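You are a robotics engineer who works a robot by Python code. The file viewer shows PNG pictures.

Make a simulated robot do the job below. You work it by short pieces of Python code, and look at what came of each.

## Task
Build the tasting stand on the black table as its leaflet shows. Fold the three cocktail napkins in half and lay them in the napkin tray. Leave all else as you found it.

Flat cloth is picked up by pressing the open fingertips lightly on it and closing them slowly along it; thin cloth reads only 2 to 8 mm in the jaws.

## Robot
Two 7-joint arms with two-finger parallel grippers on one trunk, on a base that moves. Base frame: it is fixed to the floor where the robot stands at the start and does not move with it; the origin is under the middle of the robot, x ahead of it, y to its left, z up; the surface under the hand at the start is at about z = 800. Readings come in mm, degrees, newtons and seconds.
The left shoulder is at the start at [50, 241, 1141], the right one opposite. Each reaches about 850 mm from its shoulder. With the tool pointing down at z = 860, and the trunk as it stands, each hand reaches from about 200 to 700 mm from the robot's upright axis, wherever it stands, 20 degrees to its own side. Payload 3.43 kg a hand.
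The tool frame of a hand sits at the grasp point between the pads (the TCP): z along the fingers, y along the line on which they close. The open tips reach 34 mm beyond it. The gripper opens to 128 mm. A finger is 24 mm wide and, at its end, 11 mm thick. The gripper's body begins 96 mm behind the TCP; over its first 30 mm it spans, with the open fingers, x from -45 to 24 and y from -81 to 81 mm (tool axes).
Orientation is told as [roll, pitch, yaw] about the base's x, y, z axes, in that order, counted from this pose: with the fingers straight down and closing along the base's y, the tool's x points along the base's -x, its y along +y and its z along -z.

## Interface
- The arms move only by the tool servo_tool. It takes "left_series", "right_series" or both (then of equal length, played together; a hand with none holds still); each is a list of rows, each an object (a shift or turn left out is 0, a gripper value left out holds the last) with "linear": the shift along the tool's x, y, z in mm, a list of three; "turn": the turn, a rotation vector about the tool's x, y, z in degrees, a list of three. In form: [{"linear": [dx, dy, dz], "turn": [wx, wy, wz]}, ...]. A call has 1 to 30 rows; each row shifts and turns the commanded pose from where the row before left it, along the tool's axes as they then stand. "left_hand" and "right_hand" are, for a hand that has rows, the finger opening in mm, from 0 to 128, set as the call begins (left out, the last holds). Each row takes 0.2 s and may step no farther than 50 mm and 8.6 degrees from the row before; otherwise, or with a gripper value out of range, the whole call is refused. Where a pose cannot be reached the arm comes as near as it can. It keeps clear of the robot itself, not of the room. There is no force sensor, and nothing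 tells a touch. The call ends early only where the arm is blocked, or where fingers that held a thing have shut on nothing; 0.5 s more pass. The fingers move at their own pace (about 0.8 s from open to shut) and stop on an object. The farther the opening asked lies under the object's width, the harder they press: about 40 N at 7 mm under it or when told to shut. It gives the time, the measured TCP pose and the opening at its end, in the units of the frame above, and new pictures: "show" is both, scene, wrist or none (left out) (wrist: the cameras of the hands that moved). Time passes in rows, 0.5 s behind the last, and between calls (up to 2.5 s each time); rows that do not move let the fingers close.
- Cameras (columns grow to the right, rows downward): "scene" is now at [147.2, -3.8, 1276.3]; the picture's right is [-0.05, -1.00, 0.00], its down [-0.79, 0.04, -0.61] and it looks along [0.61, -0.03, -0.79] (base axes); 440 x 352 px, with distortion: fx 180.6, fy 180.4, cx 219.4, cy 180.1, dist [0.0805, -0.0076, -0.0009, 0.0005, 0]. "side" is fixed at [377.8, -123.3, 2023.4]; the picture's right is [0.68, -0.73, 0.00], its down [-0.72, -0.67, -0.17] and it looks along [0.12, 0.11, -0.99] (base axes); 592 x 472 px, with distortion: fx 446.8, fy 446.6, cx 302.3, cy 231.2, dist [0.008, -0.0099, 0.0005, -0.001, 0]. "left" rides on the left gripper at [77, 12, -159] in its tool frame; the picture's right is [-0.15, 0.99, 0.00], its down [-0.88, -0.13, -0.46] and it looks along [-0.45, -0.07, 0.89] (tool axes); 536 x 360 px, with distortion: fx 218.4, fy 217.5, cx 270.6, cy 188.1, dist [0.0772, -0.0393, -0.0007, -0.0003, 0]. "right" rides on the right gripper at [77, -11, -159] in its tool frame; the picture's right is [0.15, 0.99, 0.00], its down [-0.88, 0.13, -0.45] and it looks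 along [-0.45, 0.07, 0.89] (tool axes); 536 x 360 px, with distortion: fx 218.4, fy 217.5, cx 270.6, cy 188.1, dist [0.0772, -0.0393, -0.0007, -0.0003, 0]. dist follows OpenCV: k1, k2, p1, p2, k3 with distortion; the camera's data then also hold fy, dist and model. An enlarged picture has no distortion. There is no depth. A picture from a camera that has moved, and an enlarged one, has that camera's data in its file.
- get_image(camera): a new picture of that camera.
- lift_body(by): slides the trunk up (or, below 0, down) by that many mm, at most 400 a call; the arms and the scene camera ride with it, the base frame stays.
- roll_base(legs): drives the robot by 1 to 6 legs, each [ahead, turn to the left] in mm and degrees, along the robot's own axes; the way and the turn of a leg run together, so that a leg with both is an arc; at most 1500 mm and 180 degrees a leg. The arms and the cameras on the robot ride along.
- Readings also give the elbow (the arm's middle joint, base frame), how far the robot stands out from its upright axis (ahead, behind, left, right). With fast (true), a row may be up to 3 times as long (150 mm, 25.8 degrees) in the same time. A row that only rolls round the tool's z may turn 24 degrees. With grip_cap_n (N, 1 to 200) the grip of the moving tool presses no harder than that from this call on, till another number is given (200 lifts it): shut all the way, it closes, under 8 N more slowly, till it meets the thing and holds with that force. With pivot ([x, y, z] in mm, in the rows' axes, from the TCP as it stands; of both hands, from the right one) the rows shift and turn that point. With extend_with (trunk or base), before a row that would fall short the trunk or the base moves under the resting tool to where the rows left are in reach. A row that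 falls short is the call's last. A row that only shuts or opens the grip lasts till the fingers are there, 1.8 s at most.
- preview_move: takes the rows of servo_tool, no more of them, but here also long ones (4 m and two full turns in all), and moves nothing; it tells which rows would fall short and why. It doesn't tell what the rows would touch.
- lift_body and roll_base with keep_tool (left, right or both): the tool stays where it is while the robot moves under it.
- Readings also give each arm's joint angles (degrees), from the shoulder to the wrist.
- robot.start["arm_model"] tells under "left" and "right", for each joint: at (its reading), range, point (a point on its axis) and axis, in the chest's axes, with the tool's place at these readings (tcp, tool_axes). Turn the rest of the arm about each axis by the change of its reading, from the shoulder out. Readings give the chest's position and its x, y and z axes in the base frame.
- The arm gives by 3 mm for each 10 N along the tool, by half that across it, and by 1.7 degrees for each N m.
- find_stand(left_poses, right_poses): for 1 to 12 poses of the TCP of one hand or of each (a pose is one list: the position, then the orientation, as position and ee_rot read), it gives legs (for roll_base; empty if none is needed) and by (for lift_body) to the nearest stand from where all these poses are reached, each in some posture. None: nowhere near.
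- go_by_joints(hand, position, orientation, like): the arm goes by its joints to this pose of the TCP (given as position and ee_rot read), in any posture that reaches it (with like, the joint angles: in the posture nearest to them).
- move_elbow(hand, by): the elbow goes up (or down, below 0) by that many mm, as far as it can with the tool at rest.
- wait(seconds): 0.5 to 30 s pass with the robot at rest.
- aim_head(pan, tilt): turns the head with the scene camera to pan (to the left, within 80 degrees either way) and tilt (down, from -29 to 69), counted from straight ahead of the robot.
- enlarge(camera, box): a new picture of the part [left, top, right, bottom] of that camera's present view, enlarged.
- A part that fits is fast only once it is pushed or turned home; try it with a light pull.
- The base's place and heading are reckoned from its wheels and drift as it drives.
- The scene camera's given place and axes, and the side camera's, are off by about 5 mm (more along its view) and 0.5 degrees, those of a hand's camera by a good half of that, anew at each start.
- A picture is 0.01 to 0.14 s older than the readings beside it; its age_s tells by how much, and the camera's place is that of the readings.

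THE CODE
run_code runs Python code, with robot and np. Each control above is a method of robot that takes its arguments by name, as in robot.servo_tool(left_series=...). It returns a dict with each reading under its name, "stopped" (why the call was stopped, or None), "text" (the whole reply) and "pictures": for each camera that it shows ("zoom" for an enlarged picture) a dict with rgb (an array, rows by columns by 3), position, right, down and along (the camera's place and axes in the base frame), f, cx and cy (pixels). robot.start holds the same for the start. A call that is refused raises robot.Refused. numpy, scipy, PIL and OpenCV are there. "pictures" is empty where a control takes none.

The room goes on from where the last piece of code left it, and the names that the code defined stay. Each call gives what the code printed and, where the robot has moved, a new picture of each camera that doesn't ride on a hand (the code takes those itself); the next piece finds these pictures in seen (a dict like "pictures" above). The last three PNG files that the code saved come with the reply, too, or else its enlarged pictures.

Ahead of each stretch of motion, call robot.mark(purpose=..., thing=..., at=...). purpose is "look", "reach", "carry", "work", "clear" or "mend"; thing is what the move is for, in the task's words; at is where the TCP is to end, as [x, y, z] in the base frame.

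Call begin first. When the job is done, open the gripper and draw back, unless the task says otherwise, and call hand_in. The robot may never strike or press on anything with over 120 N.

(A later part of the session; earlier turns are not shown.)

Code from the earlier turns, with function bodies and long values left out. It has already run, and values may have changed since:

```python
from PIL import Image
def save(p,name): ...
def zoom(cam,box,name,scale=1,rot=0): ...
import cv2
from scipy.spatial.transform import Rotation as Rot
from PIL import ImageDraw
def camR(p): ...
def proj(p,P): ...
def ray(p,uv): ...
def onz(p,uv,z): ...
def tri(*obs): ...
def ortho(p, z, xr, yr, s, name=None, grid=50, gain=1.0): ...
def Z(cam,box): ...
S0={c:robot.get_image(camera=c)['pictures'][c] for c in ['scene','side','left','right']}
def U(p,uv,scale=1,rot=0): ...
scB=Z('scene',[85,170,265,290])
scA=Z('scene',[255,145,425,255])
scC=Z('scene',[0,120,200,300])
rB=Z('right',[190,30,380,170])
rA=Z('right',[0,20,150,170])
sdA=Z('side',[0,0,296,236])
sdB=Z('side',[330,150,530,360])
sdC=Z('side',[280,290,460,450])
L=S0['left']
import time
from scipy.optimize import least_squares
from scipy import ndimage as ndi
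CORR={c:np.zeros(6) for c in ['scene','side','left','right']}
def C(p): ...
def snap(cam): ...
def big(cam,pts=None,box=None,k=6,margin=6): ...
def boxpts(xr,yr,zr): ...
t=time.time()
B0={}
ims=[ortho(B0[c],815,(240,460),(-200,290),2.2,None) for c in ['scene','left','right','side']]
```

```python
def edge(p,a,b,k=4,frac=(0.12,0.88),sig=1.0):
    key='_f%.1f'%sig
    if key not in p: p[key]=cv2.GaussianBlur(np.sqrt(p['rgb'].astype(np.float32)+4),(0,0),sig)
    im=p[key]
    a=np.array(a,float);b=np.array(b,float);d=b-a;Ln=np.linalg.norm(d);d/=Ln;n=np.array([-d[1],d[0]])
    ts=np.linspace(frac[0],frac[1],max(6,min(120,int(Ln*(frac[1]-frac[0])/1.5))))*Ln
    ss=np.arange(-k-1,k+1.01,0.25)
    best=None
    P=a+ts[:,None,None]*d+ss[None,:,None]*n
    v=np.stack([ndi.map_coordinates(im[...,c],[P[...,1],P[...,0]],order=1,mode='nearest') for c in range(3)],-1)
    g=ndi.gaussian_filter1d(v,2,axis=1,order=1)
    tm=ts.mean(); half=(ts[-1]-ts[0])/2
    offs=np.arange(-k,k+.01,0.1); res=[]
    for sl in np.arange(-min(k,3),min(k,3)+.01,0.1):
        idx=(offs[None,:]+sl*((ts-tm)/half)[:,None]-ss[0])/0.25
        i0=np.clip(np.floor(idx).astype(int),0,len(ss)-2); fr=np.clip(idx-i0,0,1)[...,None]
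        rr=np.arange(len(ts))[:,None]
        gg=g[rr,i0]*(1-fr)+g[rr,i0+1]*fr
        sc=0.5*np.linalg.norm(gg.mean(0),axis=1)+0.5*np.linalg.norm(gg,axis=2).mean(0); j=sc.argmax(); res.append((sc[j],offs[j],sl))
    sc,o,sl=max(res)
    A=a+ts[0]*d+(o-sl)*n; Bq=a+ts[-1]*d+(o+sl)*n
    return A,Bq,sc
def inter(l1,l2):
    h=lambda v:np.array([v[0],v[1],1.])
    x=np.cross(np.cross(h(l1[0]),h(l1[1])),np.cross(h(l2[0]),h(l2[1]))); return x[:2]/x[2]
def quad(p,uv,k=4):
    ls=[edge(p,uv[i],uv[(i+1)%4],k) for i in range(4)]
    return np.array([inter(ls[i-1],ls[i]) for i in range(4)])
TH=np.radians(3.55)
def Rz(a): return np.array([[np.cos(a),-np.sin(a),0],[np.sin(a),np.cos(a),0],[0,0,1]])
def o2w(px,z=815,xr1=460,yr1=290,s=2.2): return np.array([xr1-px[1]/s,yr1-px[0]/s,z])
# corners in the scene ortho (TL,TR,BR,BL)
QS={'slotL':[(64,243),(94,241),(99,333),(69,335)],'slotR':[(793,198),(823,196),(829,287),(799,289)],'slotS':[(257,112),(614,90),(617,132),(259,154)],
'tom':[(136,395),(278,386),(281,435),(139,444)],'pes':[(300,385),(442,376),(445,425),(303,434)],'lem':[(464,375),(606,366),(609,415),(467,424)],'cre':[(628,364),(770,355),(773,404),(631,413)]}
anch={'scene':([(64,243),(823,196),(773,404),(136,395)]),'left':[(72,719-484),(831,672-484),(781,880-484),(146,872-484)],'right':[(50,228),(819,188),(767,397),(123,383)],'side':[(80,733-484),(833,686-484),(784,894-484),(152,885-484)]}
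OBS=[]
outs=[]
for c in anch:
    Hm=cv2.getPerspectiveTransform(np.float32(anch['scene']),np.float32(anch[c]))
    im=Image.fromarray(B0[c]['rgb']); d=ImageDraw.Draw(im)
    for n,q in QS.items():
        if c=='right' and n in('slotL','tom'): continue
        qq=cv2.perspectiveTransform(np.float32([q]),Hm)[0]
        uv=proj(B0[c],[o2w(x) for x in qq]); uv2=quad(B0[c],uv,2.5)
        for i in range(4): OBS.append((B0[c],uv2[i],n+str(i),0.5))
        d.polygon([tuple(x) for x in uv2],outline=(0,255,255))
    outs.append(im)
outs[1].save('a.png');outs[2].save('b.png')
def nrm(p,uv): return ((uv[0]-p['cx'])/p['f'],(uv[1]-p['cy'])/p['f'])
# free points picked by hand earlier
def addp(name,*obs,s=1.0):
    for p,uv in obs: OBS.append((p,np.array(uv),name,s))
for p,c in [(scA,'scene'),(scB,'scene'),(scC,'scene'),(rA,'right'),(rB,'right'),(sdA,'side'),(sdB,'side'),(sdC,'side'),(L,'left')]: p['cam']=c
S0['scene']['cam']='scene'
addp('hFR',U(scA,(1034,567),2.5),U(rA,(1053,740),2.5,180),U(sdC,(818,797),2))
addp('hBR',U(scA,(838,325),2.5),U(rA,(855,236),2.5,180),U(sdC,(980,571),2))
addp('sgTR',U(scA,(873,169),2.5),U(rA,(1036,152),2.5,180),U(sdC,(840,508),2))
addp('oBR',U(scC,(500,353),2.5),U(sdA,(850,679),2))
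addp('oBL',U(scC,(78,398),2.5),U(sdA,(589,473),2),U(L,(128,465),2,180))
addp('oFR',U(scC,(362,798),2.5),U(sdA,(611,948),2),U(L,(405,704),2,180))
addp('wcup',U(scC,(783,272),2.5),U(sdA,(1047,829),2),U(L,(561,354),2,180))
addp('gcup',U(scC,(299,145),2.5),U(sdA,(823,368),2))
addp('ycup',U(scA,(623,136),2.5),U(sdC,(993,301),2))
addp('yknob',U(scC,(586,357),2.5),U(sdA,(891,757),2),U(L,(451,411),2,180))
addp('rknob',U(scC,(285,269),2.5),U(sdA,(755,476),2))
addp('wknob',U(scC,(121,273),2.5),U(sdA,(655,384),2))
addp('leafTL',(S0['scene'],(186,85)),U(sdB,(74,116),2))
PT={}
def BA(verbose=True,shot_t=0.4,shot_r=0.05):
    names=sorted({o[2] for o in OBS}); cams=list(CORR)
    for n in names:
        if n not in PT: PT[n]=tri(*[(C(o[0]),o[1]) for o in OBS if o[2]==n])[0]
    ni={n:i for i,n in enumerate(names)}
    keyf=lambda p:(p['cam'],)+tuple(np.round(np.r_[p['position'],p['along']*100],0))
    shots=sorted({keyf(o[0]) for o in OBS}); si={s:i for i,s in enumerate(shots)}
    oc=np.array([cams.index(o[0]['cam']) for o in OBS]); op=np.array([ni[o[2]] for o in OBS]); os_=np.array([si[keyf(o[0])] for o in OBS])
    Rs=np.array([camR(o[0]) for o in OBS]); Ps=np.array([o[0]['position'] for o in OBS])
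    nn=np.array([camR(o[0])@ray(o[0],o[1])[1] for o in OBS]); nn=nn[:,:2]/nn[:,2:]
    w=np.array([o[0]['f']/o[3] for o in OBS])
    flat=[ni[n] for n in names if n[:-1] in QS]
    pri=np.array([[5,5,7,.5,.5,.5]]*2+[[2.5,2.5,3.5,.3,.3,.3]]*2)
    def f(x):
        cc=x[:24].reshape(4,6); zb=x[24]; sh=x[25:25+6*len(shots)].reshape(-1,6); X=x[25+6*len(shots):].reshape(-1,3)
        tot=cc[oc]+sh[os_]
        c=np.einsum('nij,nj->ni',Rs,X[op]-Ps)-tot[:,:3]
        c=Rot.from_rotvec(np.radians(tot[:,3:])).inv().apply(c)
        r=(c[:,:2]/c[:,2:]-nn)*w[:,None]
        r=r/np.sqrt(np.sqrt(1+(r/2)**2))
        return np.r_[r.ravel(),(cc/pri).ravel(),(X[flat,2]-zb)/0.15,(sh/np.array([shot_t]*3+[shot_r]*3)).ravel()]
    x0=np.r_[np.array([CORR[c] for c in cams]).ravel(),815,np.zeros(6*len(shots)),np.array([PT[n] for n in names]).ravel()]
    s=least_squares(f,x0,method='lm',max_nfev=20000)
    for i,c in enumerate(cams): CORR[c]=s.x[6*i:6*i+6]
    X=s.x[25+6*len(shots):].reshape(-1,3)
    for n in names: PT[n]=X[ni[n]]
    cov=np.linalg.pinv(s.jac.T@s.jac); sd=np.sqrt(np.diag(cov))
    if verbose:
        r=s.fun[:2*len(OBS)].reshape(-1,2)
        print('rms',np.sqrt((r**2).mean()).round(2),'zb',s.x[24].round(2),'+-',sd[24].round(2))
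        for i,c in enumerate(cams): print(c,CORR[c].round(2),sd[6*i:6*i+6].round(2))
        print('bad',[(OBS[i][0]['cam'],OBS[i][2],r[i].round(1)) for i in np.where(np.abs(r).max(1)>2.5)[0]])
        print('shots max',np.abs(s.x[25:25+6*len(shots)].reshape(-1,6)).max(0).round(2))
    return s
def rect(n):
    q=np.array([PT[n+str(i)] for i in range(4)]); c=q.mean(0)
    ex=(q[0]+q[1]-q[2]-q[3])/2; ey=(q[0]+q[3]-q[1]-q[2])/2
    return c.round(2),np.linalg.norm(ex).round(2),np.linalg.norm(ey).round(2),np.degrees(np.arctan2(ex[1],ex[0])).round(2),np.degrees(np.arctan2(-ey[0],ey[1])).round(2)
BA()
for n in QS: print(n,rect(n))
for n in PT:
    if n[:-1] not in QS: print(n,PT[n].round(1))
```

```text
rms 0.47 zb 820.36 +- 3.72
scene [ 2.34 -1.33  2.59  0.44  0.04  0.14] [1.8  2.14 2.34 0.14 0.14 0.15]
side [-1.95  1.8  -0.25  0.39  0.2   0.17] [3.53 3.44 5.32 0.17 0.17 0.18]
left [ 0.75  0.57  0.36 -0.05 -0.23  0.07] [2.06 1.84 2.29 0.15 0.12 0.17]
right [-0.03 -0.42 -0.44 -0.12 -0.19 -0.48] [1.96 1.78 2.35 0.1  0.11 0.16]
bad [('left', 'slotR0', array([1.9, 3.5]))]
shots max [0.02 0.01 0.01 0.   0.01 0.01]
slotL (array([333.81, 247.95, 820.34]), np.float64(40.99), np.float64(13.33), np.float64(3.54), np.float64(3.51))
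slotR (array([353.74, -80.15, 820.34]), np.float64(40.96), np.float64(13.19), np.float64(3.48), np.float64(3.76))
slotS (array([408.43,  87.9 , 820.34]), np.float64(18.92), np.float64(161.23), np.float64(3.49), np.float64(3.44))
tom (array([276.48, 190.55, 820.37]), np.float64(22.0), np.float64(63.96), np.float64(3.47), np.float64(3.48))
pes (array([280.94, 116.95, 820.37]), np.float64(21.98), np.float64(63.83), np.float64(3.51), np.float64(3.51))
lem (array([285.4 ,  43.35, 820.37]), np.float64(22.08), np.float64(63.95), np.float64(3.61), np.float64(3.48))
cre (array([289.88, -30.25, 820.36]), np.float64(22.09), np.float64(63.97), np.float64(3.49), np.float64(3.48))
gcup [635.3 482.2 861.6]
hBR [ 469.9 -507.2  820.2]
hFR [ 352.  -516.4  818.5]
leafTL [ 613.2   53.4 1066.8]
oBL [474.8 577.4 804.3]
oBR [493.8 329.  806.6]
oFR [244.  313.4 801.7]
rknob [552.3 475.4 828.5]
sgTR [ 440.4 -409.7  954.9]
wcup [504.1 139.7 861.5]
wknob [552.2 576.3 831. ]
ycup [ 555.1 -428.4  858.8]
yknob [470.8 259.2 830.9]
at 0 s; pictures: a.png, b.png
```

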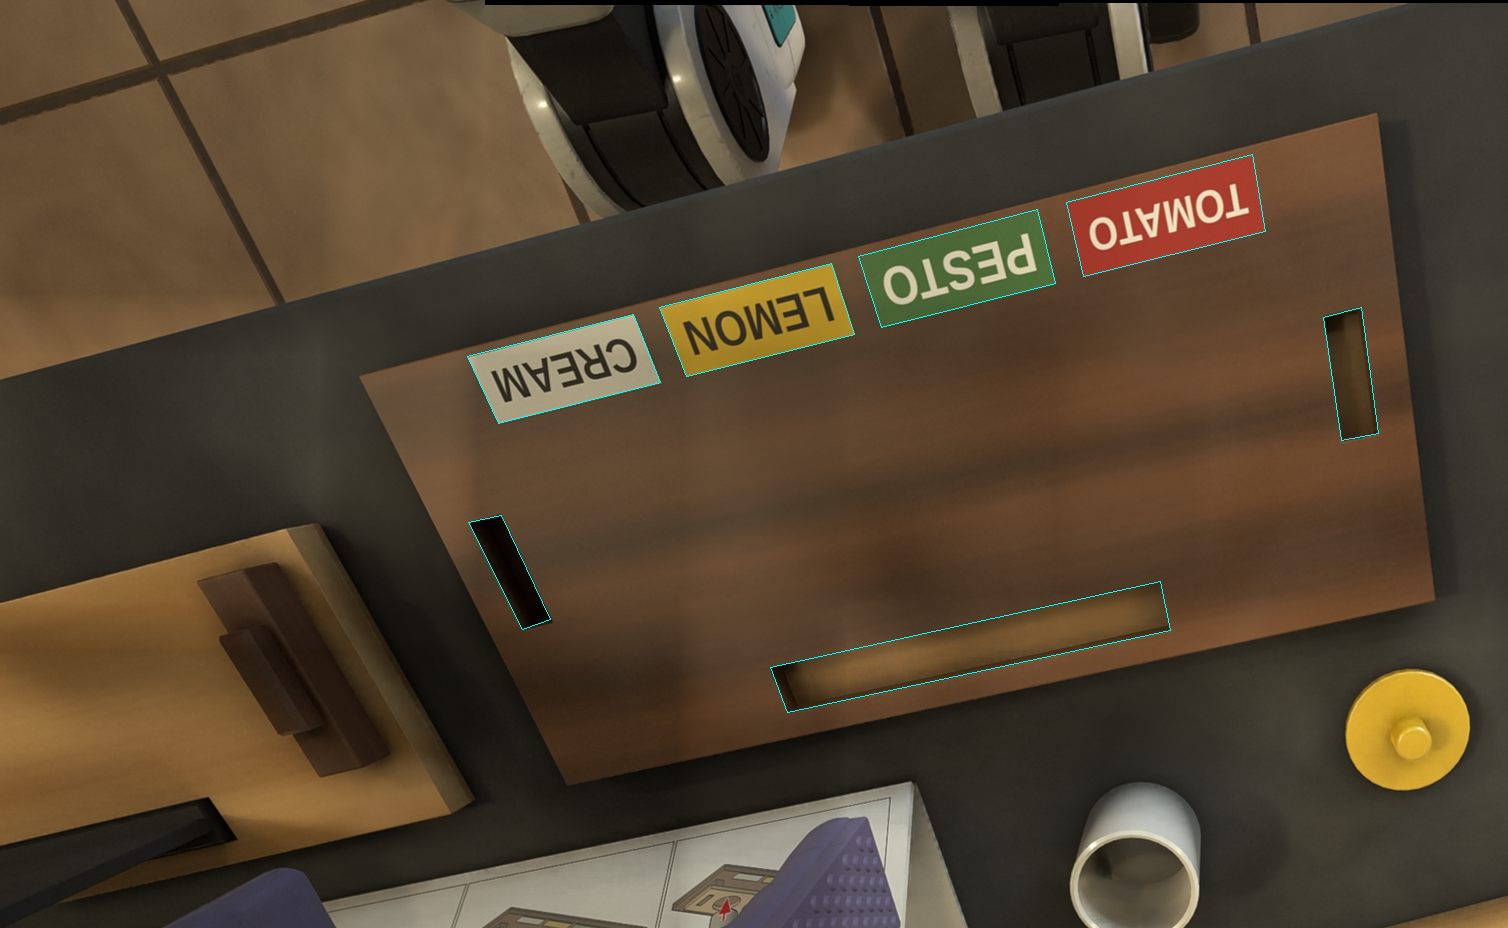

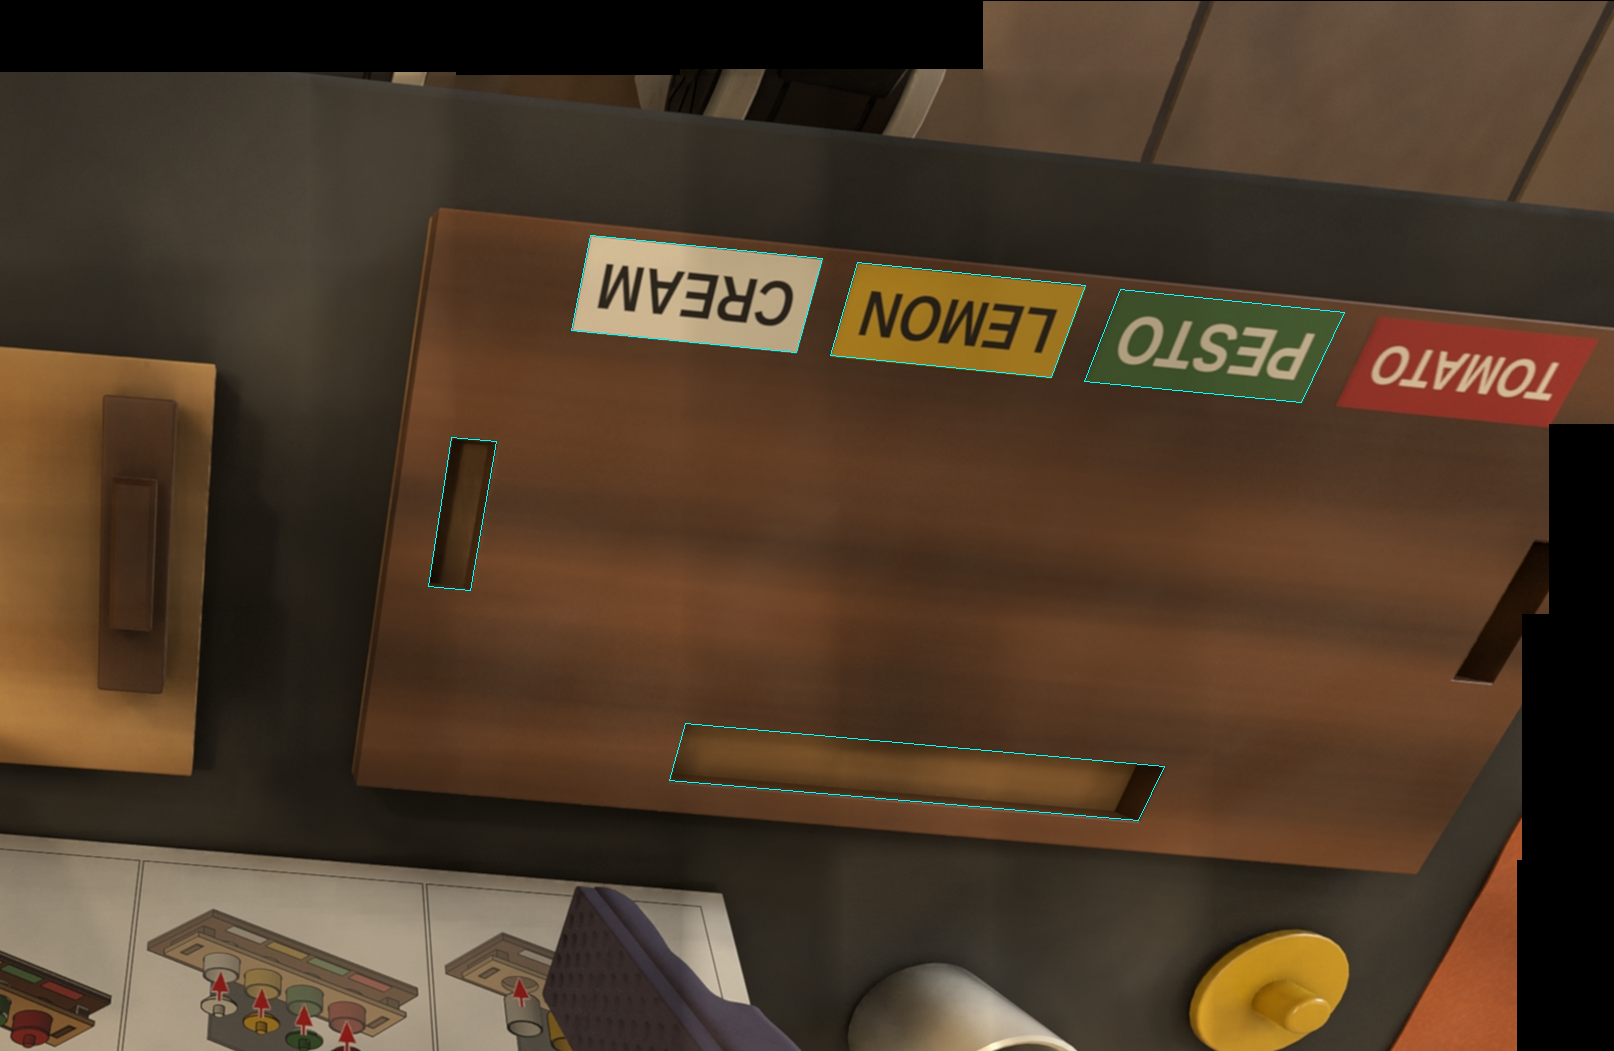

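```python
def ZC(cam,box):
    p=Z(cam,box);p['cam']=cam;return p
l1=ZC('left',[60,100,150,160]); r2=ZC('right',[0,42,90,118]); s2=ZC('scene',[365,175,425,228])
for i,(a,b) in enumerate(zip([(660,35),(763,12),(1058,486),(948,515)],[(674,213),(741,217),(736,524),(659,519)])):
    addp('p1_%d'%i,U(l1,a,2,180),U(rB,b,2,180))
for i,(a,b) in enumerate(zip([(579,60),(697,68),(926,637),(792,626)],[(380,237),(483,226),(817,634),(704,651)])):
    addp('p2_%d'%i,U(r2,a,2,180),U(s2,b,2.5))
addp('p2b0',U(r2,(484,76),2,180),U(s2,(313,293),2.5))
addp('p2b3',U(r2,(680,613),2,180),U(s2,(625,697),2.5))
addp('p2t3',U(r2,(842,466),2,180),U(s2,(693,491),2.5))
addp('p2t2',U(r2,(905,470),2,180),U(s2,(744,485),2.5))
addp('p2t0',U(r2,(733,193),2,180),U(s2,(535,298),2.5))
addp('p2r3',U(r2,(762,473),2,180),U(s2,(640,533),2.5))
addp('p2r0',U(r2,(642,187),2,180),U(s2,(476,328),2.5))
BA()
for n in ['p1_','p2_','slotL','slotR']: print(n,rect(n))
for n in PT:
    if n[:2] in('p1','p2'): print(n,PT[n].round(1))
print(robot.find_stand(left_poses=[[375,-175,858,0,0,3.5],[334,248,858,0,0,3.5]],right_poses=[[400,-495,858,0,0,3.5],[354,-80,858,0,0,3.5]])['text'])
print(robot.find_stand(right_poses=[[745,-214,848,0,0,3.5],[735,-214,1120,0,0,3.5],[344,84,865,0,0,3.5]])['text'])
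```

```text
rms 0.46 zb 820.25 +- 3.71
scene [ 2.58 -1.47  2.77  0.42 -0.    0.15] [1.79 2.1  2.34 0.14 0.14 0.15]
side [-1.87  2.37 -0.33  0.43  0.2   0.17] [3.53 3.42 5.32 0.17 0.17 0.18]
left [ 0.87  0.74  0.43 -0.03 -0.22  0.07] [2.06 1.84 2.29 0.15 0.12 0.17]
right [ 0.06 -0.54 -0.48 -0.16 -0.2  -0.49] [1.95 1.78 2.35 0.1  0.11 0.16]
bad [('left', 'slotR0', array([1.9, 3.5]))]
shots max [0.02 0.02 0.01 0.   0.01 0.01]
p1_ (array([ 376.19, -174.88,  837.09]), np.float64(78.91), np.float64(19.77), np.float64(4.18), np.float64(4.33))
p2_ (array([ 399.71, -492.61,  836.81]), np.float64(79.29), np.float64(18.86), np.float64(3.39), np.float64(4.66))
slotL (array([333.87, 248.09, 820.23]), np.float64(41.0), np.float64(13.33), np.float64(3.55), np.float64(3.52))
slotR (array([353.83, -80.07, 820.23]), np.float64(40.97), np.float64(13.19), np.float64(3.48), np.float64(3.77))
p1_0 [ 414.8 -162.3  837.6]
p1_1 [ 416.2 -181.7  837.4]
p1_2 [ 337.6 -187.8  836.3]
p1_3 [ 336.1 -167.8  837.1]
p2_0 [ 438.4 -480.5  837.2]
p2_1 [ 440.1 -500.   836.5]
p2_2 [ 360.8 -504.   837.3]
p2_3 [ 359.5 -485.9  836.3]
p2b0 [ 438.1 -479.5  820.7]
p2b3 [ 359.8 -485.4  820.2]
p2r0 [ 419.5 -484.8  836.7]
p2r3 [ 379.5 -487.4  837.9]
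p2t0 [ 417.8 -486.8  848.3]
p2t2 [ 381.7 -498.   848.2]
p2t3 [ 380.9 -488.9  848.4]
legs: [[0.0, -45.0], [106.1, 0.0], [0.0, 45.0]]
by: 0.0
legs: [[0.0, -90.0], [75.0, 0.0], [0.0, 150.0]]
by: 0.0
at 0 s; pictures: scene, side, 093_zoom.png, 094_zoom.png, 095_zoom.png
```

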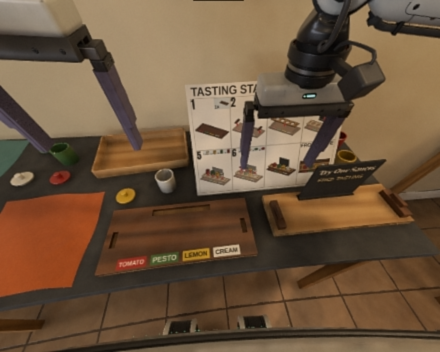

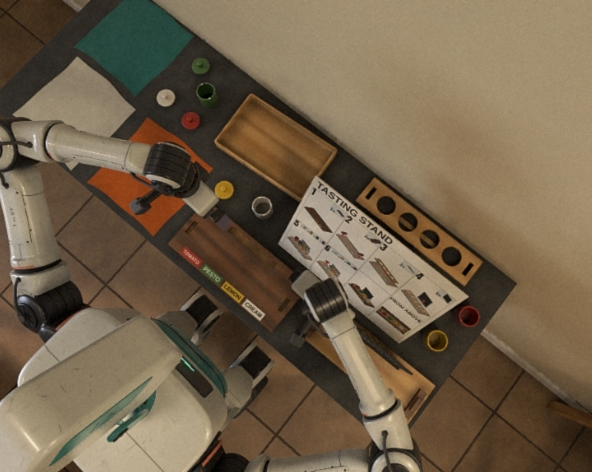

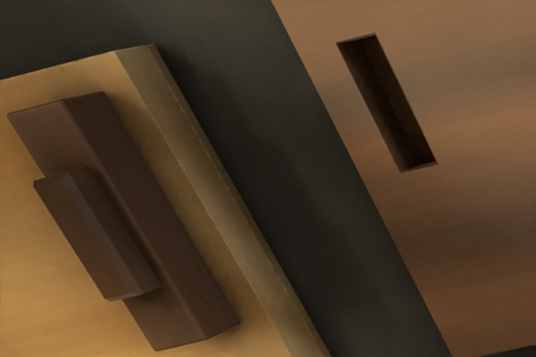

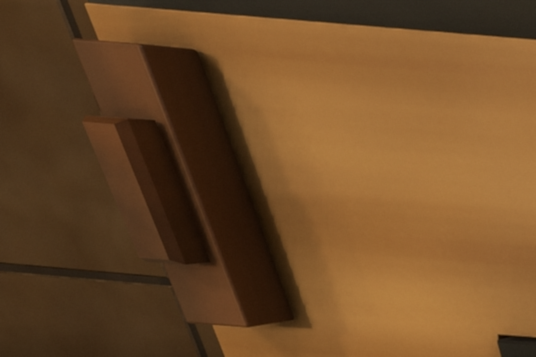

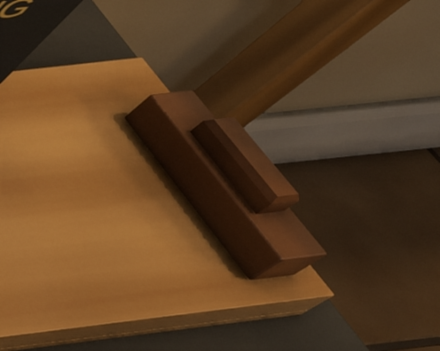

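```python
from scipy.spatial.transform import Slerp
R0=np.diag([-1.,1,-1])
def RM(rpy): return Rot.from_euler('xyz',rpy,degrees=True).as_matrix()@R0
def RPY(R): return Rot.from_matrix(R@R0).as_euler('xyz',degrees=True)
ST=dict(robot.start)
CMD={}
def sync(h=None):
    for k in ([h] if h else ['left','right']): CMD[k]=(np.array(ST[k+'_position'],float),RM(ST[k+'_ee_rot']))
sync()
def upd(r):
    for k,v in r.items():
        if k not in('pictures','text'): ST[k]=v
    return r
def tell(r=None):
    print('t',ST['time'],'stopped',ST.get('stopped'),'chest',ST['chest position'],'base',ST['robot x, y, heading'])
    for h in ['left','right']:
        print(' ',h,ST[h+'_position'],ST[h+'_ee_rot'],'open',ST[h+'_opening'],'err',(np.array(ST[h+'_position'])-CMD[h][0]).round(1),'elb',ST[h+'_elbow'],'q',ST[h+'_joint angles'])
def dense(h,wps,blend=40,start=None):
    # wps: list of (pos,rpy|R|None[,speed mm/row]); returns a finely sampled path with rounded corners
    p0,Rc=start or CMD[h]
    P=[np.array(p0,float)];Rs=[Rc];V=[]
    for w in wps:
        P.append(np.array(w[0],float)); r=w[1] if len(w)>1 else None
        Rs.append(Rs[-1] if r is None else (np.array(r) if np.ndim(r)==2 else RM(r))); V.append(w[2] if len(w)>2 else 46)
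    sl=Slerp(np.arange(len(P)),Rot.from_matrix(np.array(Rs))); P=np.array(P)
    n=len(P)-1; us=np.linspace(0,n,n*200+1)
    pos=np.stack([np.interp(us,np.arange(n+1),P[:,i]) for i in range(3)],1)
    Ls=np.linalg.norm(np.diff(P,axis=0),axis=1)
    for i in range(1,n):
        b=min(blend if np.isscalar(blend) else blend[i-1],Ls[i-1]*.5,Ls[i]*.5)
        if b<0.5: continue
        ua,ub=i-b/Ls[i-1],i+b/Ls[i]
        A=P[i]+(P[i-1]-P[i])*b/Ls[i-1]; Bq=P[i]+(P[i+1]-P[i])*b/Ls[i]
        m=(us>=ua)&(us<=ub); t=np.interp(us[m],[ua,i,ub],[0,.5,1])[:,None]
        pos[m]=(1-t)**2*A+2*t*(1-t)*P[i]+t*t*Bq
    rr=sl(us); ds=np.linalg.norm(np.diff(pos,axis=0),axis=1); da=np.degrees((rr[:-1].inv()*rr[1:]).magnitude())
    v=np.array(V)[np.minimum((us[:-1]+1e-9).astype(int),n-1)]
    return us,pos,sl,np.maximum(np.maximum(ds/v,da/8.0),1e-6)
def timing(dt,ease=1.0):
    # dt: least rows per piece; eases in and out
    T=np.r_[0,np.cumsum(dt)]; tot=T[-1]
    e=min(ease,tot); N=int(np.ceil(tot+e)); return T,N
def sample(T,N,ease=1.0):
    tot=T[-1]; e=min(ease,N/2); t=np.arange(1,N+1.)
    s=np.where(t<e,t*t/(2*e),np.where(t>N-e,(N-e)-(N-t)**2/(2*e),t-e/2))/(N-e)
    return s*tot
def torows(h,poses,start=None):
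    p,R=start or CMD[h]; rows=[]
    for q,Q in poses:
        rows.append({'linear':[float(x) for x in R.T@(q-p)],'turn':[float(x) for x in np.degrees(Rot.from_matrix(R.T@Q).as_rotvec())]}); p,R=q,Q
    return rows
def plan(left=None,right=None,blend=40,ease=1.5,lock=False,minrows=1):
    D={h:dense(h,w,blend) for h,w in(('left',left),('right',right)) if w}
    if lock:
        dt=np.maximum(D['left'][3],D['right'][3]); D={h:d[:3]+(dt,) for h,d in D.items()}
    TN={h:timing(d[3],ease) for h,d in D.items()}; N=max(max(n for _,n in TN.values()),minrows)
    out={}
    for h,(us,pos,sl,dt) in D.items():
        T=TN[h][0]; u=np.interp(sample(T,N,ease),T,us)
        out[h]=[(np.array([np.interp(x,us,pos[:,i]) for i in range(3)]),sl(min(x,us[-1])).as_matrix()) for x in u]
    return out
def play(pl,lh=None,rh=None,quiet=False,**kw):
    N=len(next(iter(pl.values()))); r=None
    for a in range(0,N,30):
        args=dict(kw)
        for h in pl: args[h+'_series']=torows(h,pl[h][a:a+30])
        if lh is not None and a==0: args['left_hand']=lh
        if rh is not None and a==0: args['right_hand']=rh
        r=upd(robot.servo_tool(**args))
        for h in pl: CMD[h]=pl[h][min(a+30,N)-1]
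        if r['stopped']: print(r['text']); break
    if not quiet: tell()
    return r
def go(left=None,right=None,lh=None,rh=None,blend=40,ease=1.5,lock=False,minrows=1,**kw):
    return play(plan(left,right,blend,ease,lock,minrows),lh,rh,**kw)
def pv(left=None,right=None,blend=40,lock=False):
    pl=plan(left,right,blend,lock=lock); args={}
    for h in pl:
        ps=pl[h]
        if len(ps)>30: ps=[ps[i] for i in np.linspace(0,len(ps)-1,30).round().astype(int)]
        args[h+'_series']=torows(h,ps)
    r=robot.preview_move(**args); print(len(next(iter(pl.values()))),'rows:',r['text']); return r
Y=[0,0,3.5]
r=pv(left=[([376,-175,920],Y),([376,-175,857],Y),([376,-175,900],Y),([334,248,900],Y),([334,248,845],Y)],right=[([360,-300,1040],Y),([400,-493,960],Y),([400,-493,857],Y),([400,-493,900],Y),([354,-80,900],Y),([354,-80,845],Y)])
print(r.keys())
r=pv(right=[([376,-175,920],Y),([376,-175,857],Y),([376,-175,900],Y),([334,248,900],Y),([334,248,845],Y)])
```

```text
23 rows: left hand would fall short: row 11 (row 11: the arm would meet the robot's body; short by 31.0 mm and 0.0 degrees; another posture of the arm reaches the last pose; with extend_with the robot looks for a place from which the rows are in reach)
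dict_keys(['stopped', 'text', 'left hand would fall short', 'pictures'])
16 rows: right hand would fall short: row 11, 12, 13, 14, 15 (row 11: the arm would meet the other arm; short by 6.0 mm and 0.0 degrees; no clear posture reaches the last pose from here; it does with the tool turned by [30.0, 2.0, 0.0] degrees about the base axes; with extend_with the robot looks for a place from which the rows are in reach)
at 0 s; pictures: scene, side
```

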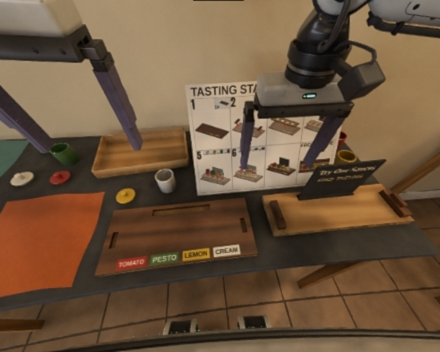

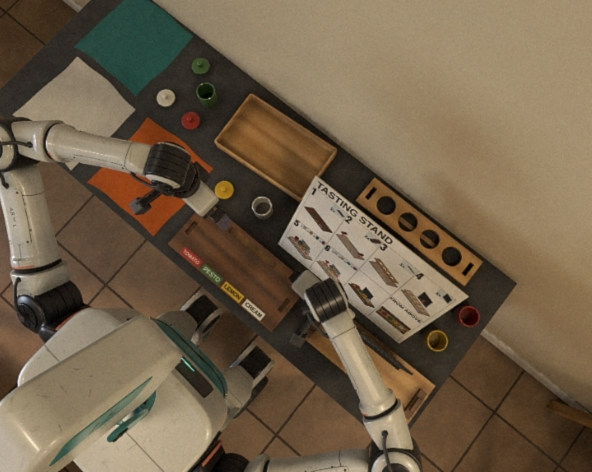

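```python
AM=robot.start['arm_model']
def FK(h,q):
    m=AM[h]; R=np.eye(3); t=np.zeros(3); pts=[]
    for i in range(7):
        a=np.array(m['axis'][i]);a=a/np.linalg.norm(a);p=np.array(m['point'][i])
        pts.append(R@p+t)
        Ri=Rot.from_rotvec(a*np.radians(q[i]-m['at'][i])).as_matrix()
        t=R@(p-Ri@p)+t; R=R@Ri
    return R@np.array(m['tcp'])+t,R@np.array(m['tool_axes']).T,np.array(pts)
def IK(h,pos,R,stand=(0,0,0,1141),ez=None,q0=None,lim=False):
    Rb=Rz(np.radians(stand[2])); o=np.array([stand[0],stand[1],stand[3]])
    p=Rb.T@(np.array(pos)-o); Rr=Rb.T@R; q0=np.array(q0 if q0 is not None else AM[h]['at'])
    def f(q):
        P,Q,pts=FK(h,q)
        return np.r_[P-p,Rot.from_matrix(Q@Rr.T).as_rotvec()*300,0.02*(pts[3][2]+o[2]-ez) if ez else 0,0.001*(q-q0)]
    rg=np.array(AM[h]['range'])
    lo,hi=(rg[:,0],rg[:,1]) if lim else (np.r_[rg[:6,0],-400],np.r_[rg[:6,1],400])
    s=least_squares(f,np.clip(q0,lo+1,hi-1),bounds=(lo,hi))
    P,Q,pts=FK(h,s.x)
    return s.x.round(0),round(float(np.linalg.norm(s.fun[:6])),1),(Rb@pts[3]+o).round(0)
for st in [(0,0,0,1141),(0,0,-10,1141)]:
    for ez in [1100,1160,1220]:
        print('post2',st,ez,IK('right',[400,-493,857],RM(Y),st,ez))
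for st in [(0,0,35,1230),(0,-75,60,1230),(0,-100,35,1230),(60,-60,20,1230),(110,0,0,1230),(70,0,15,1230)]:
    for ez in [1200,1250]:
        print('shelf',st,ez,IK('right',[745,-214,848],RM(Y),st,ez))
    print('   up',IK('right',[720,-214,1125],RM(Y),st,1330))
print(robot.start['text'])
```

```text
post2 (0, 0, 0, 1141) 1100 (array([  40.,   80.,  -43.,   97.,  -98.,   89., -170.]), 0.0, array([ 104., -544., 1100.]))
post2 (0, 0, 0, 1141) 1160 (array([ 119.,   81., -131.,   97.,  -87.,   77., -169.]), 0.0, array([ 112., -545., 1160.]))
post2 (0, 0, 0, 1141) 1220 (array([ 132.,   78., -147.,   97.,  -84.,   73., -170.]), 0.0, array([ 116., -543., 1177.]))
post2 (0, 0, -10, 1141) 1100 (array([  72.,   65.,  -74.,   88.,  -98.,   89., -171.]), 0.0, array([ 103., -539., 1100.]))
post2 (0, 0, -10, 1141) 1160 (array([ 100.,   64., -112.,   88.,  -85.,   77., -171.]), 0.0, array([ 111., -539., 1160.]))
post2 (0, 0, -10, 1141) 1220 (array([ 120.,   56., -144.,   88.,  -71.,   64., -174.]), 0.0, array([ 129., -521., 1220.]))
shelf (0, 0, 35, 1230) 1200 (array([  84.,   56., -119.,   41.,  -65.,   66., -169.]), 0.0, array([ 473., -266., 1200.]))
shelf (0, 0, 35, 1230) 1250 (array([  93.,   51., -147.,   41.,  -42.,   60., -174.]), 0.0, array([ 480., -245., 1223.]))
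   up (array([ 133.,   61., -137.,   56.,  -70.,   95., -161.]), 0.0, array([ 437., -311., 1330.]))
shelf (0, -75, 60, 1230) 1200 (array([ 119.,   98., -143.,   65.,  -84.,   67., -156.]), 0.0, array([ 491., -324., 1200.]))
shelf (0, -75, 60, 1230) 1250 (array([   5.,   96.,  -48.,   65.,  -62.,   55., -160.]), 0.0, array([ 508., -297., 1249.]))
   up (array([  39.,  114.,  -41.,   75.,  -72.,   95., -153.]), 0.0, array([ 453., -348., 1330.]))
shelf (0, -100, 35, 1230) 1200 (array([  85.,   46., -121.,   40.,  -64.,   66., -159.]), 0.0, array([ 485., -312., 1200.]))
shelf (0, -100, 35, 1230) 1250 (array([  92.,   41., -147.,   40.,  -41.,   60., -164.]), 0.0, array([ 489., -289., 1223.]))
   up (array([ 123.,   52., -125.,   55.,  -70.,   95., -151.]), 0.0, array([ 459., -360., 1330.]))
shelf (60, -60, 20, 1230) 1200 (array([  86.,   34., -118.,   46.,  -71.,   66., -155.]), 0.0, array([ 493., -329., 1200.]))
shelf (60, -60, 20, 1230) 1250 (array([  94.,   27., -147.,   46.,  -43.,   57., -162.]), 0.0, array([ 499., -299., 1234.]))
   up (array([ 116.,   41., -114.,   60.,  -70.,   95., -148.]), 0.0, array([ 466., -371., 1330.]))
shelf (110, 0, 0, 1230) 1200 (array([  87.,    4., -147.,   26.,  -36.,   65., -173.]), 0.0, array([ 468., -254., 1195.]))
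shelf (110, 0, 0, 1230) 1250 (array([  87.,    4., -147.,   26.,  -36.,   65., -173.]), 0.1, array([ 468., -254., 1195.]))
   up (array([ 111.,   19., -110.,   47.,  -67.,   94., -158.]), 0.0, array([ 442., -324., 1330.]))
shelf (70, 0, 15, 1230) 1200 (array([  86.,   32., -120.,   43.,  -67.,   66., -162.]), 0.0, array([ 480., -297., 1200.]))
shelf (70, 0, 15, 1230) 1250 (array([  93.,   26., -147.,   43.,  -41.,   58., -168.]), 0.0, array([ 487., -270., 1228.]))
   up (array([ 116.,   40., -114.,   57.,  -70.,   95., -155.]), 0.0, array([ 449., -340., 1330.]))
time: 0.0
left_position: [397.2, 190.5, 1097.0]
left_ee_rot: [0.0, 0.0, 0.1]
left_opening: 128.1
left_joint angles: [127.4, 43.9, -100.7, 105.8, -60.1, 97.9, -118.6]
left_elbow: [240.0, 442.0, 1282.0]
right_position: [417.7, -141.6, 1016.0]
right_ee_rot: [0.2, -0.1, -0.4]
right_opening: 128.1
right_joint angles: [105.7, 37.7, -88.7, 106.7, -74.8, 96.7, -109.6]
right_elbow: [298.0, -415.0, 1211.0]
trunk travel left (down, up): [-312.0, 89.0]
robot x, y, heading: [0.2, -4.2, -0.2]
stands out: [460.0, 280.0, 510.0, 470.0]
chest position: [-0.0, -0.0, 1141.0]
chest axes: [[1.0, 0.0, 0.0], [0.0, 1.0, 0.0], [0.0, 0.0, 1.0]]
head pan, tilt: [-2.8, 52.1]
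at 0 s; pictures: none, as the robot has not moved
```

```python
sdK=ZC('side',[0,260,300,472])
o1,d1=ray(C(B0['left']),(735,75)); o2,d2=ray(C(sdK),U(sdK,(832,345),2)[1])
o2m=o2*[1,-1,1]; d2m=d2*[1,-1,1]
t=np.linalg.lstsq(np.stack([d1,-d2m],1),o2m-o1,rcond=None)[0]; print('knee',o1+t[0]*d1,o2m+t[1]*d2m)
zoom('scene',[130,250,440,352],'a.png',3)
zoom('scene',[0,250,200,352],'b.png',3)
p=snap('right'); Image.fromarray(p['rgb']).resize((1072,720),Image.LANCZOS).rotate(180).save('c.png')
def toS(w,st):
    Rb=Rz(np.radians(st[2])); o=np.array([st[0],st[1],st[3]])
    bx,by,bh=0,0,np.degrees(np.arctan2(ST['chest axes'][0][1],ST['chest axes'][0][0])); Rc=Rz(np.radians(bh)); oc=np.array(ST['chest position'])
    return (Rc@Rb.T@(np.array(w[0])-o)+oc, Rc@Rb.T@RM(w[1]))
def pvs(st,left=None,right=None,lead={}):
    a={h:lead.get(h,[])+[toS(w,st) for w in ws] for h,ws in(('left',left),('right',right)) if ws}
    return pv(**a)
Y9=[0,0,-86.5]
away=[([300,450,1100],[0,0,0])]
pv(right=[([376,-175,920],Y),([376,-175,857],Y),([376,-175,900],Y),([354,-80,900],Y),([354,-80,845],Y),([354,-80,900],Y),([330,-300,920],[0,0,-45]),([400,-493,920],Y9),([400,-493,857],Y9)])
for st in [(30,0,30,1230),(40,10,30,1230),(50,0,25,1230)]:
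    print(st)
    pvs(st,right=[([334,248,900],Y9),([334,248,845],Y9)],left=[([250,500,1150],[0,0,30])])
    pvs(st,right=[([500,-214,1150],Y),([745,-214,1125],Y),([745,-214,848],Y),([745,-214,1125],Y),([500,-100,1125],Y),([344,84,900],Y),([344,84,860],Y)],left=[([250,500,1150],[0,0,30])])
```

```text
knee [114.61518885 -82.70378514 381.8498038 ] [126.46587215 -87.76154769 380.70911995]
22 rows: every row is in reach
(30, 0, 30, 1230)
18 rows: every row is in reach
38 rows: every row is in reach
(40, 10, 30, 1230)
18 rows: every row is in reach
38 rows: every row is in reach
(50, 0, 25, 1230)
17 rows: every row is in reach
37 rows: every row is in reach
at 0 s; pictures: scene, side, a.png, b.png, c.png
```

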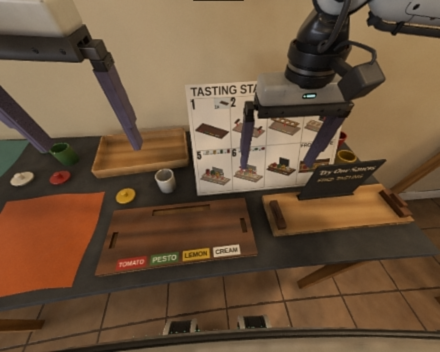

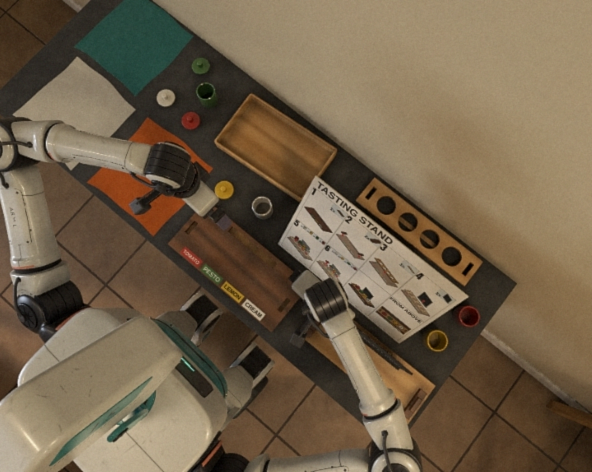

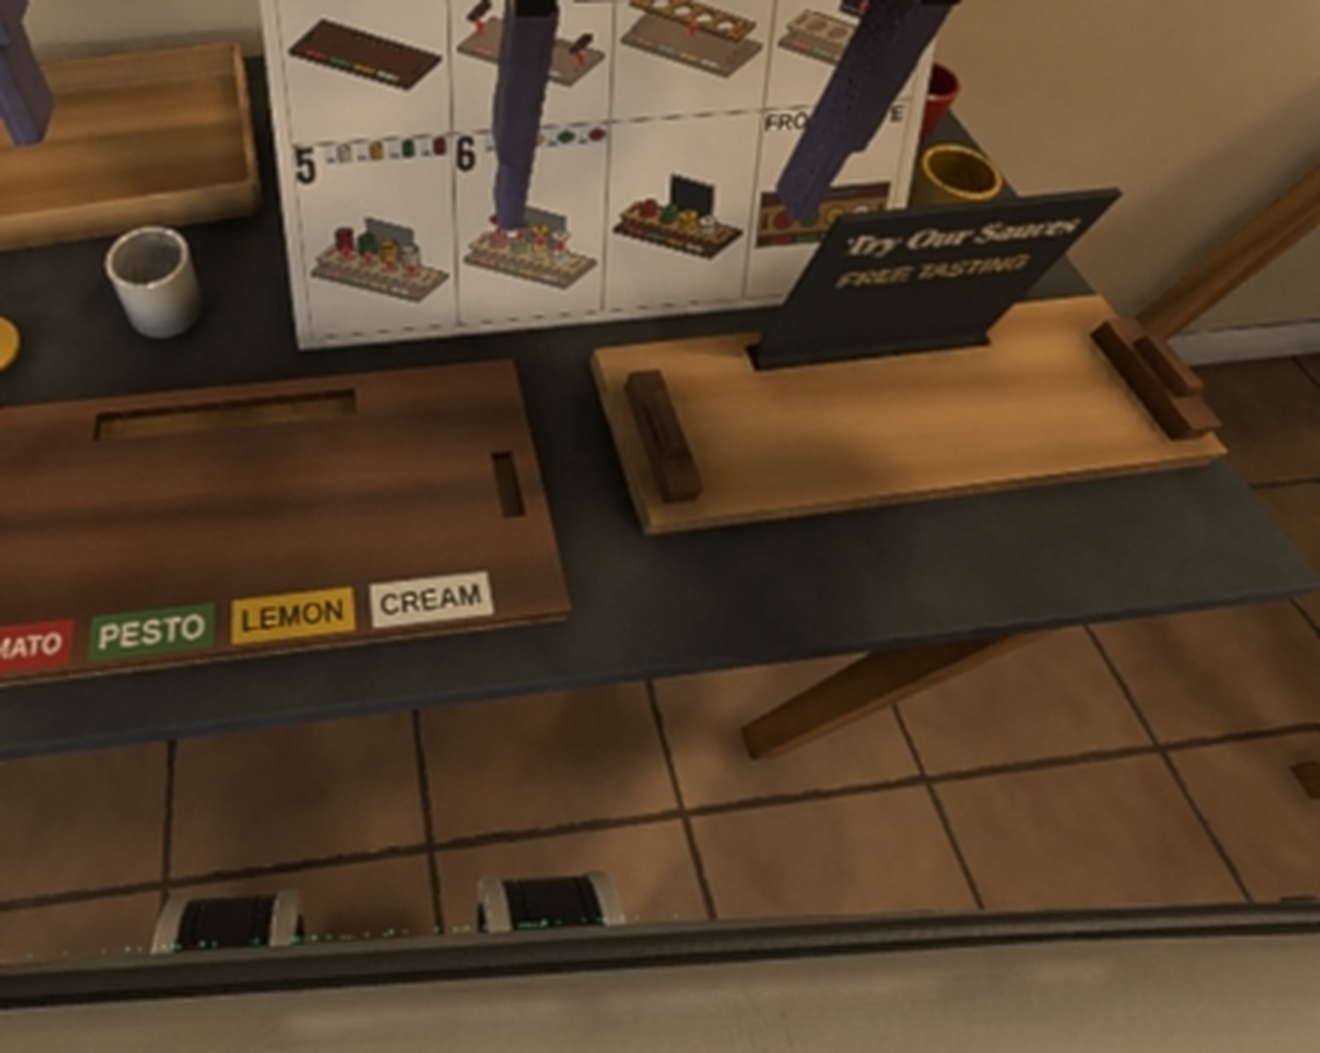

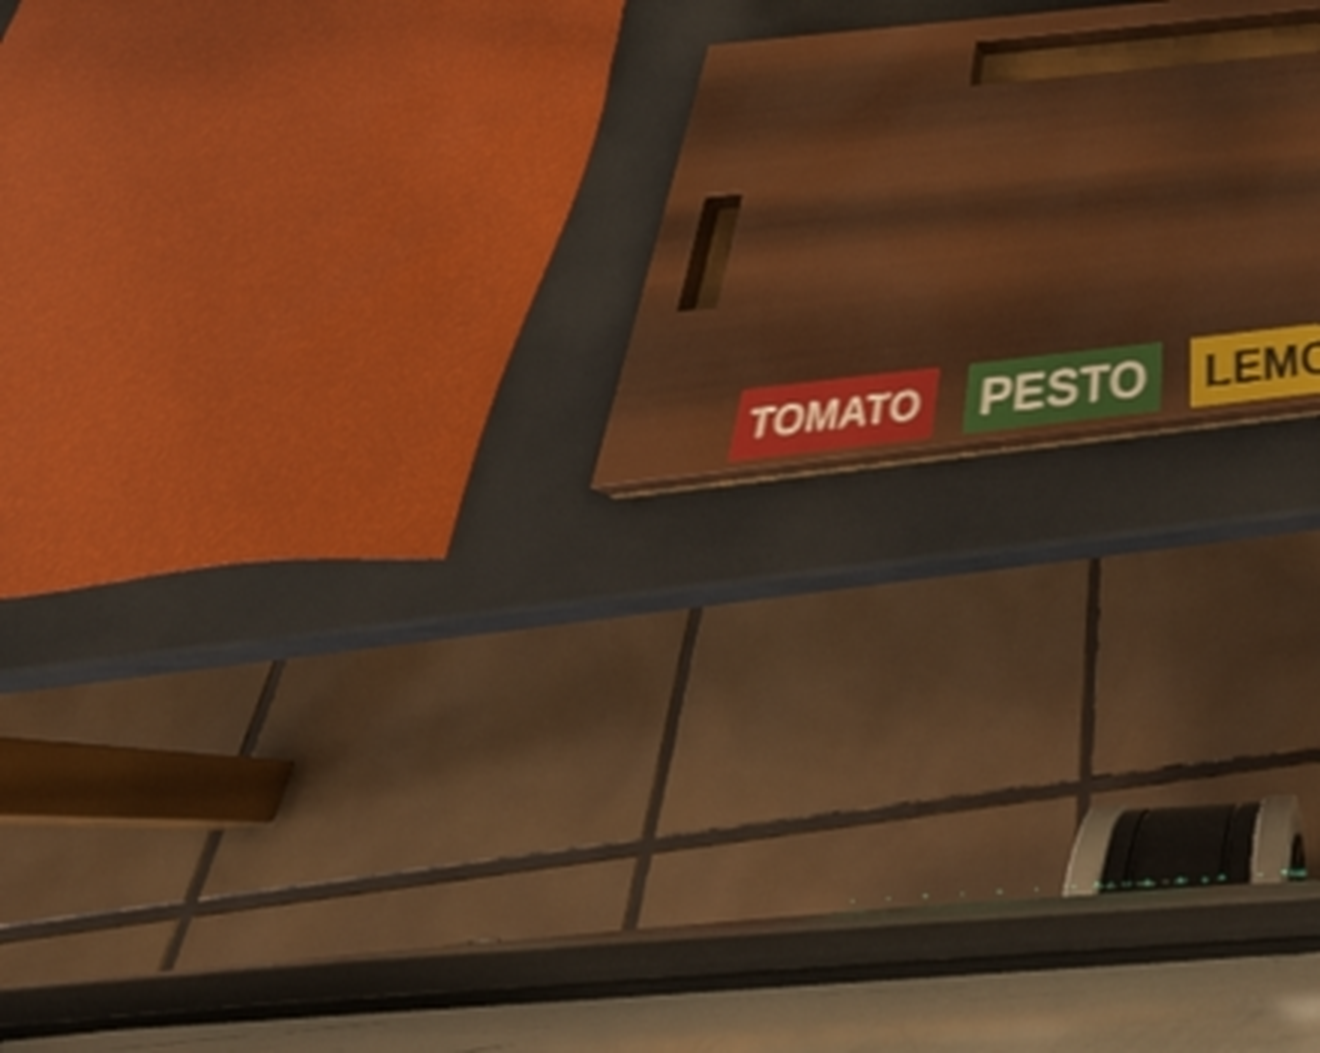

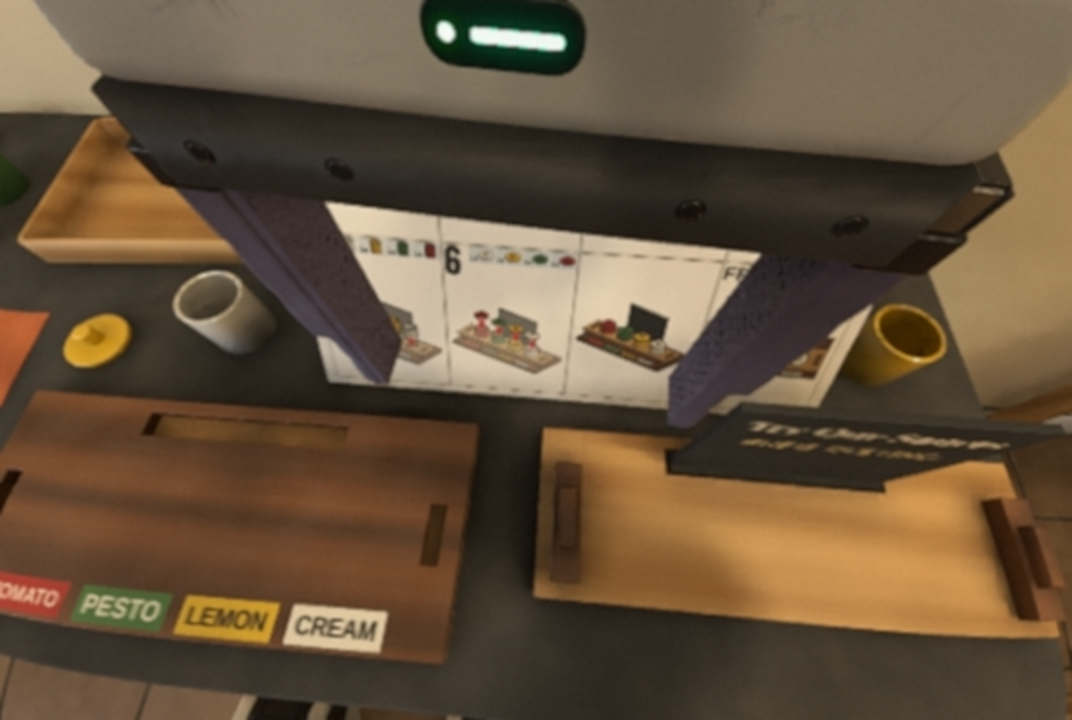

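```python
robot.mark(purpose='reach',thing='first post of the tasting stand',at=[376,-175,858])
go(right=[([376,-175,935],[0,0,4]),([376,-175,897],[0,0,4],30)],rh=44)
R1=big('right',boxpts((260,440),(-260,130),(820,)),k=5)
Image.fromarray(R1['rgb']).rotate(180).save('a.png'); print(R1['rgb'].shape)
```

```text
t 1.5 stopped None chest [0.0, -0.0, 1139.1] base [0.2, -4.2, -0.2]
  left [397.2, 190.5, 1097.3] [-0.1, 0.0, 0.1] open 128.1 err [0.  0.  0.3] elb [240.0, 442.0, 1281.0] q [127.6, 43.9, -100.6, 105.5, -59.9, 98.1, -118.6]
  right [375.4, -175.1, 897.5] [0.0, -0.1, 3.9] open 44.1 err [-0.6 -0.1  0.5] elb [273.0, -457.0, 1157.0] q [95.3, 47.6, -97.2, 121.8, -88.7, 85.3, -110.0]
(1304, 1812, 3)
at 2 s; pictures: scene, side, a.png
```

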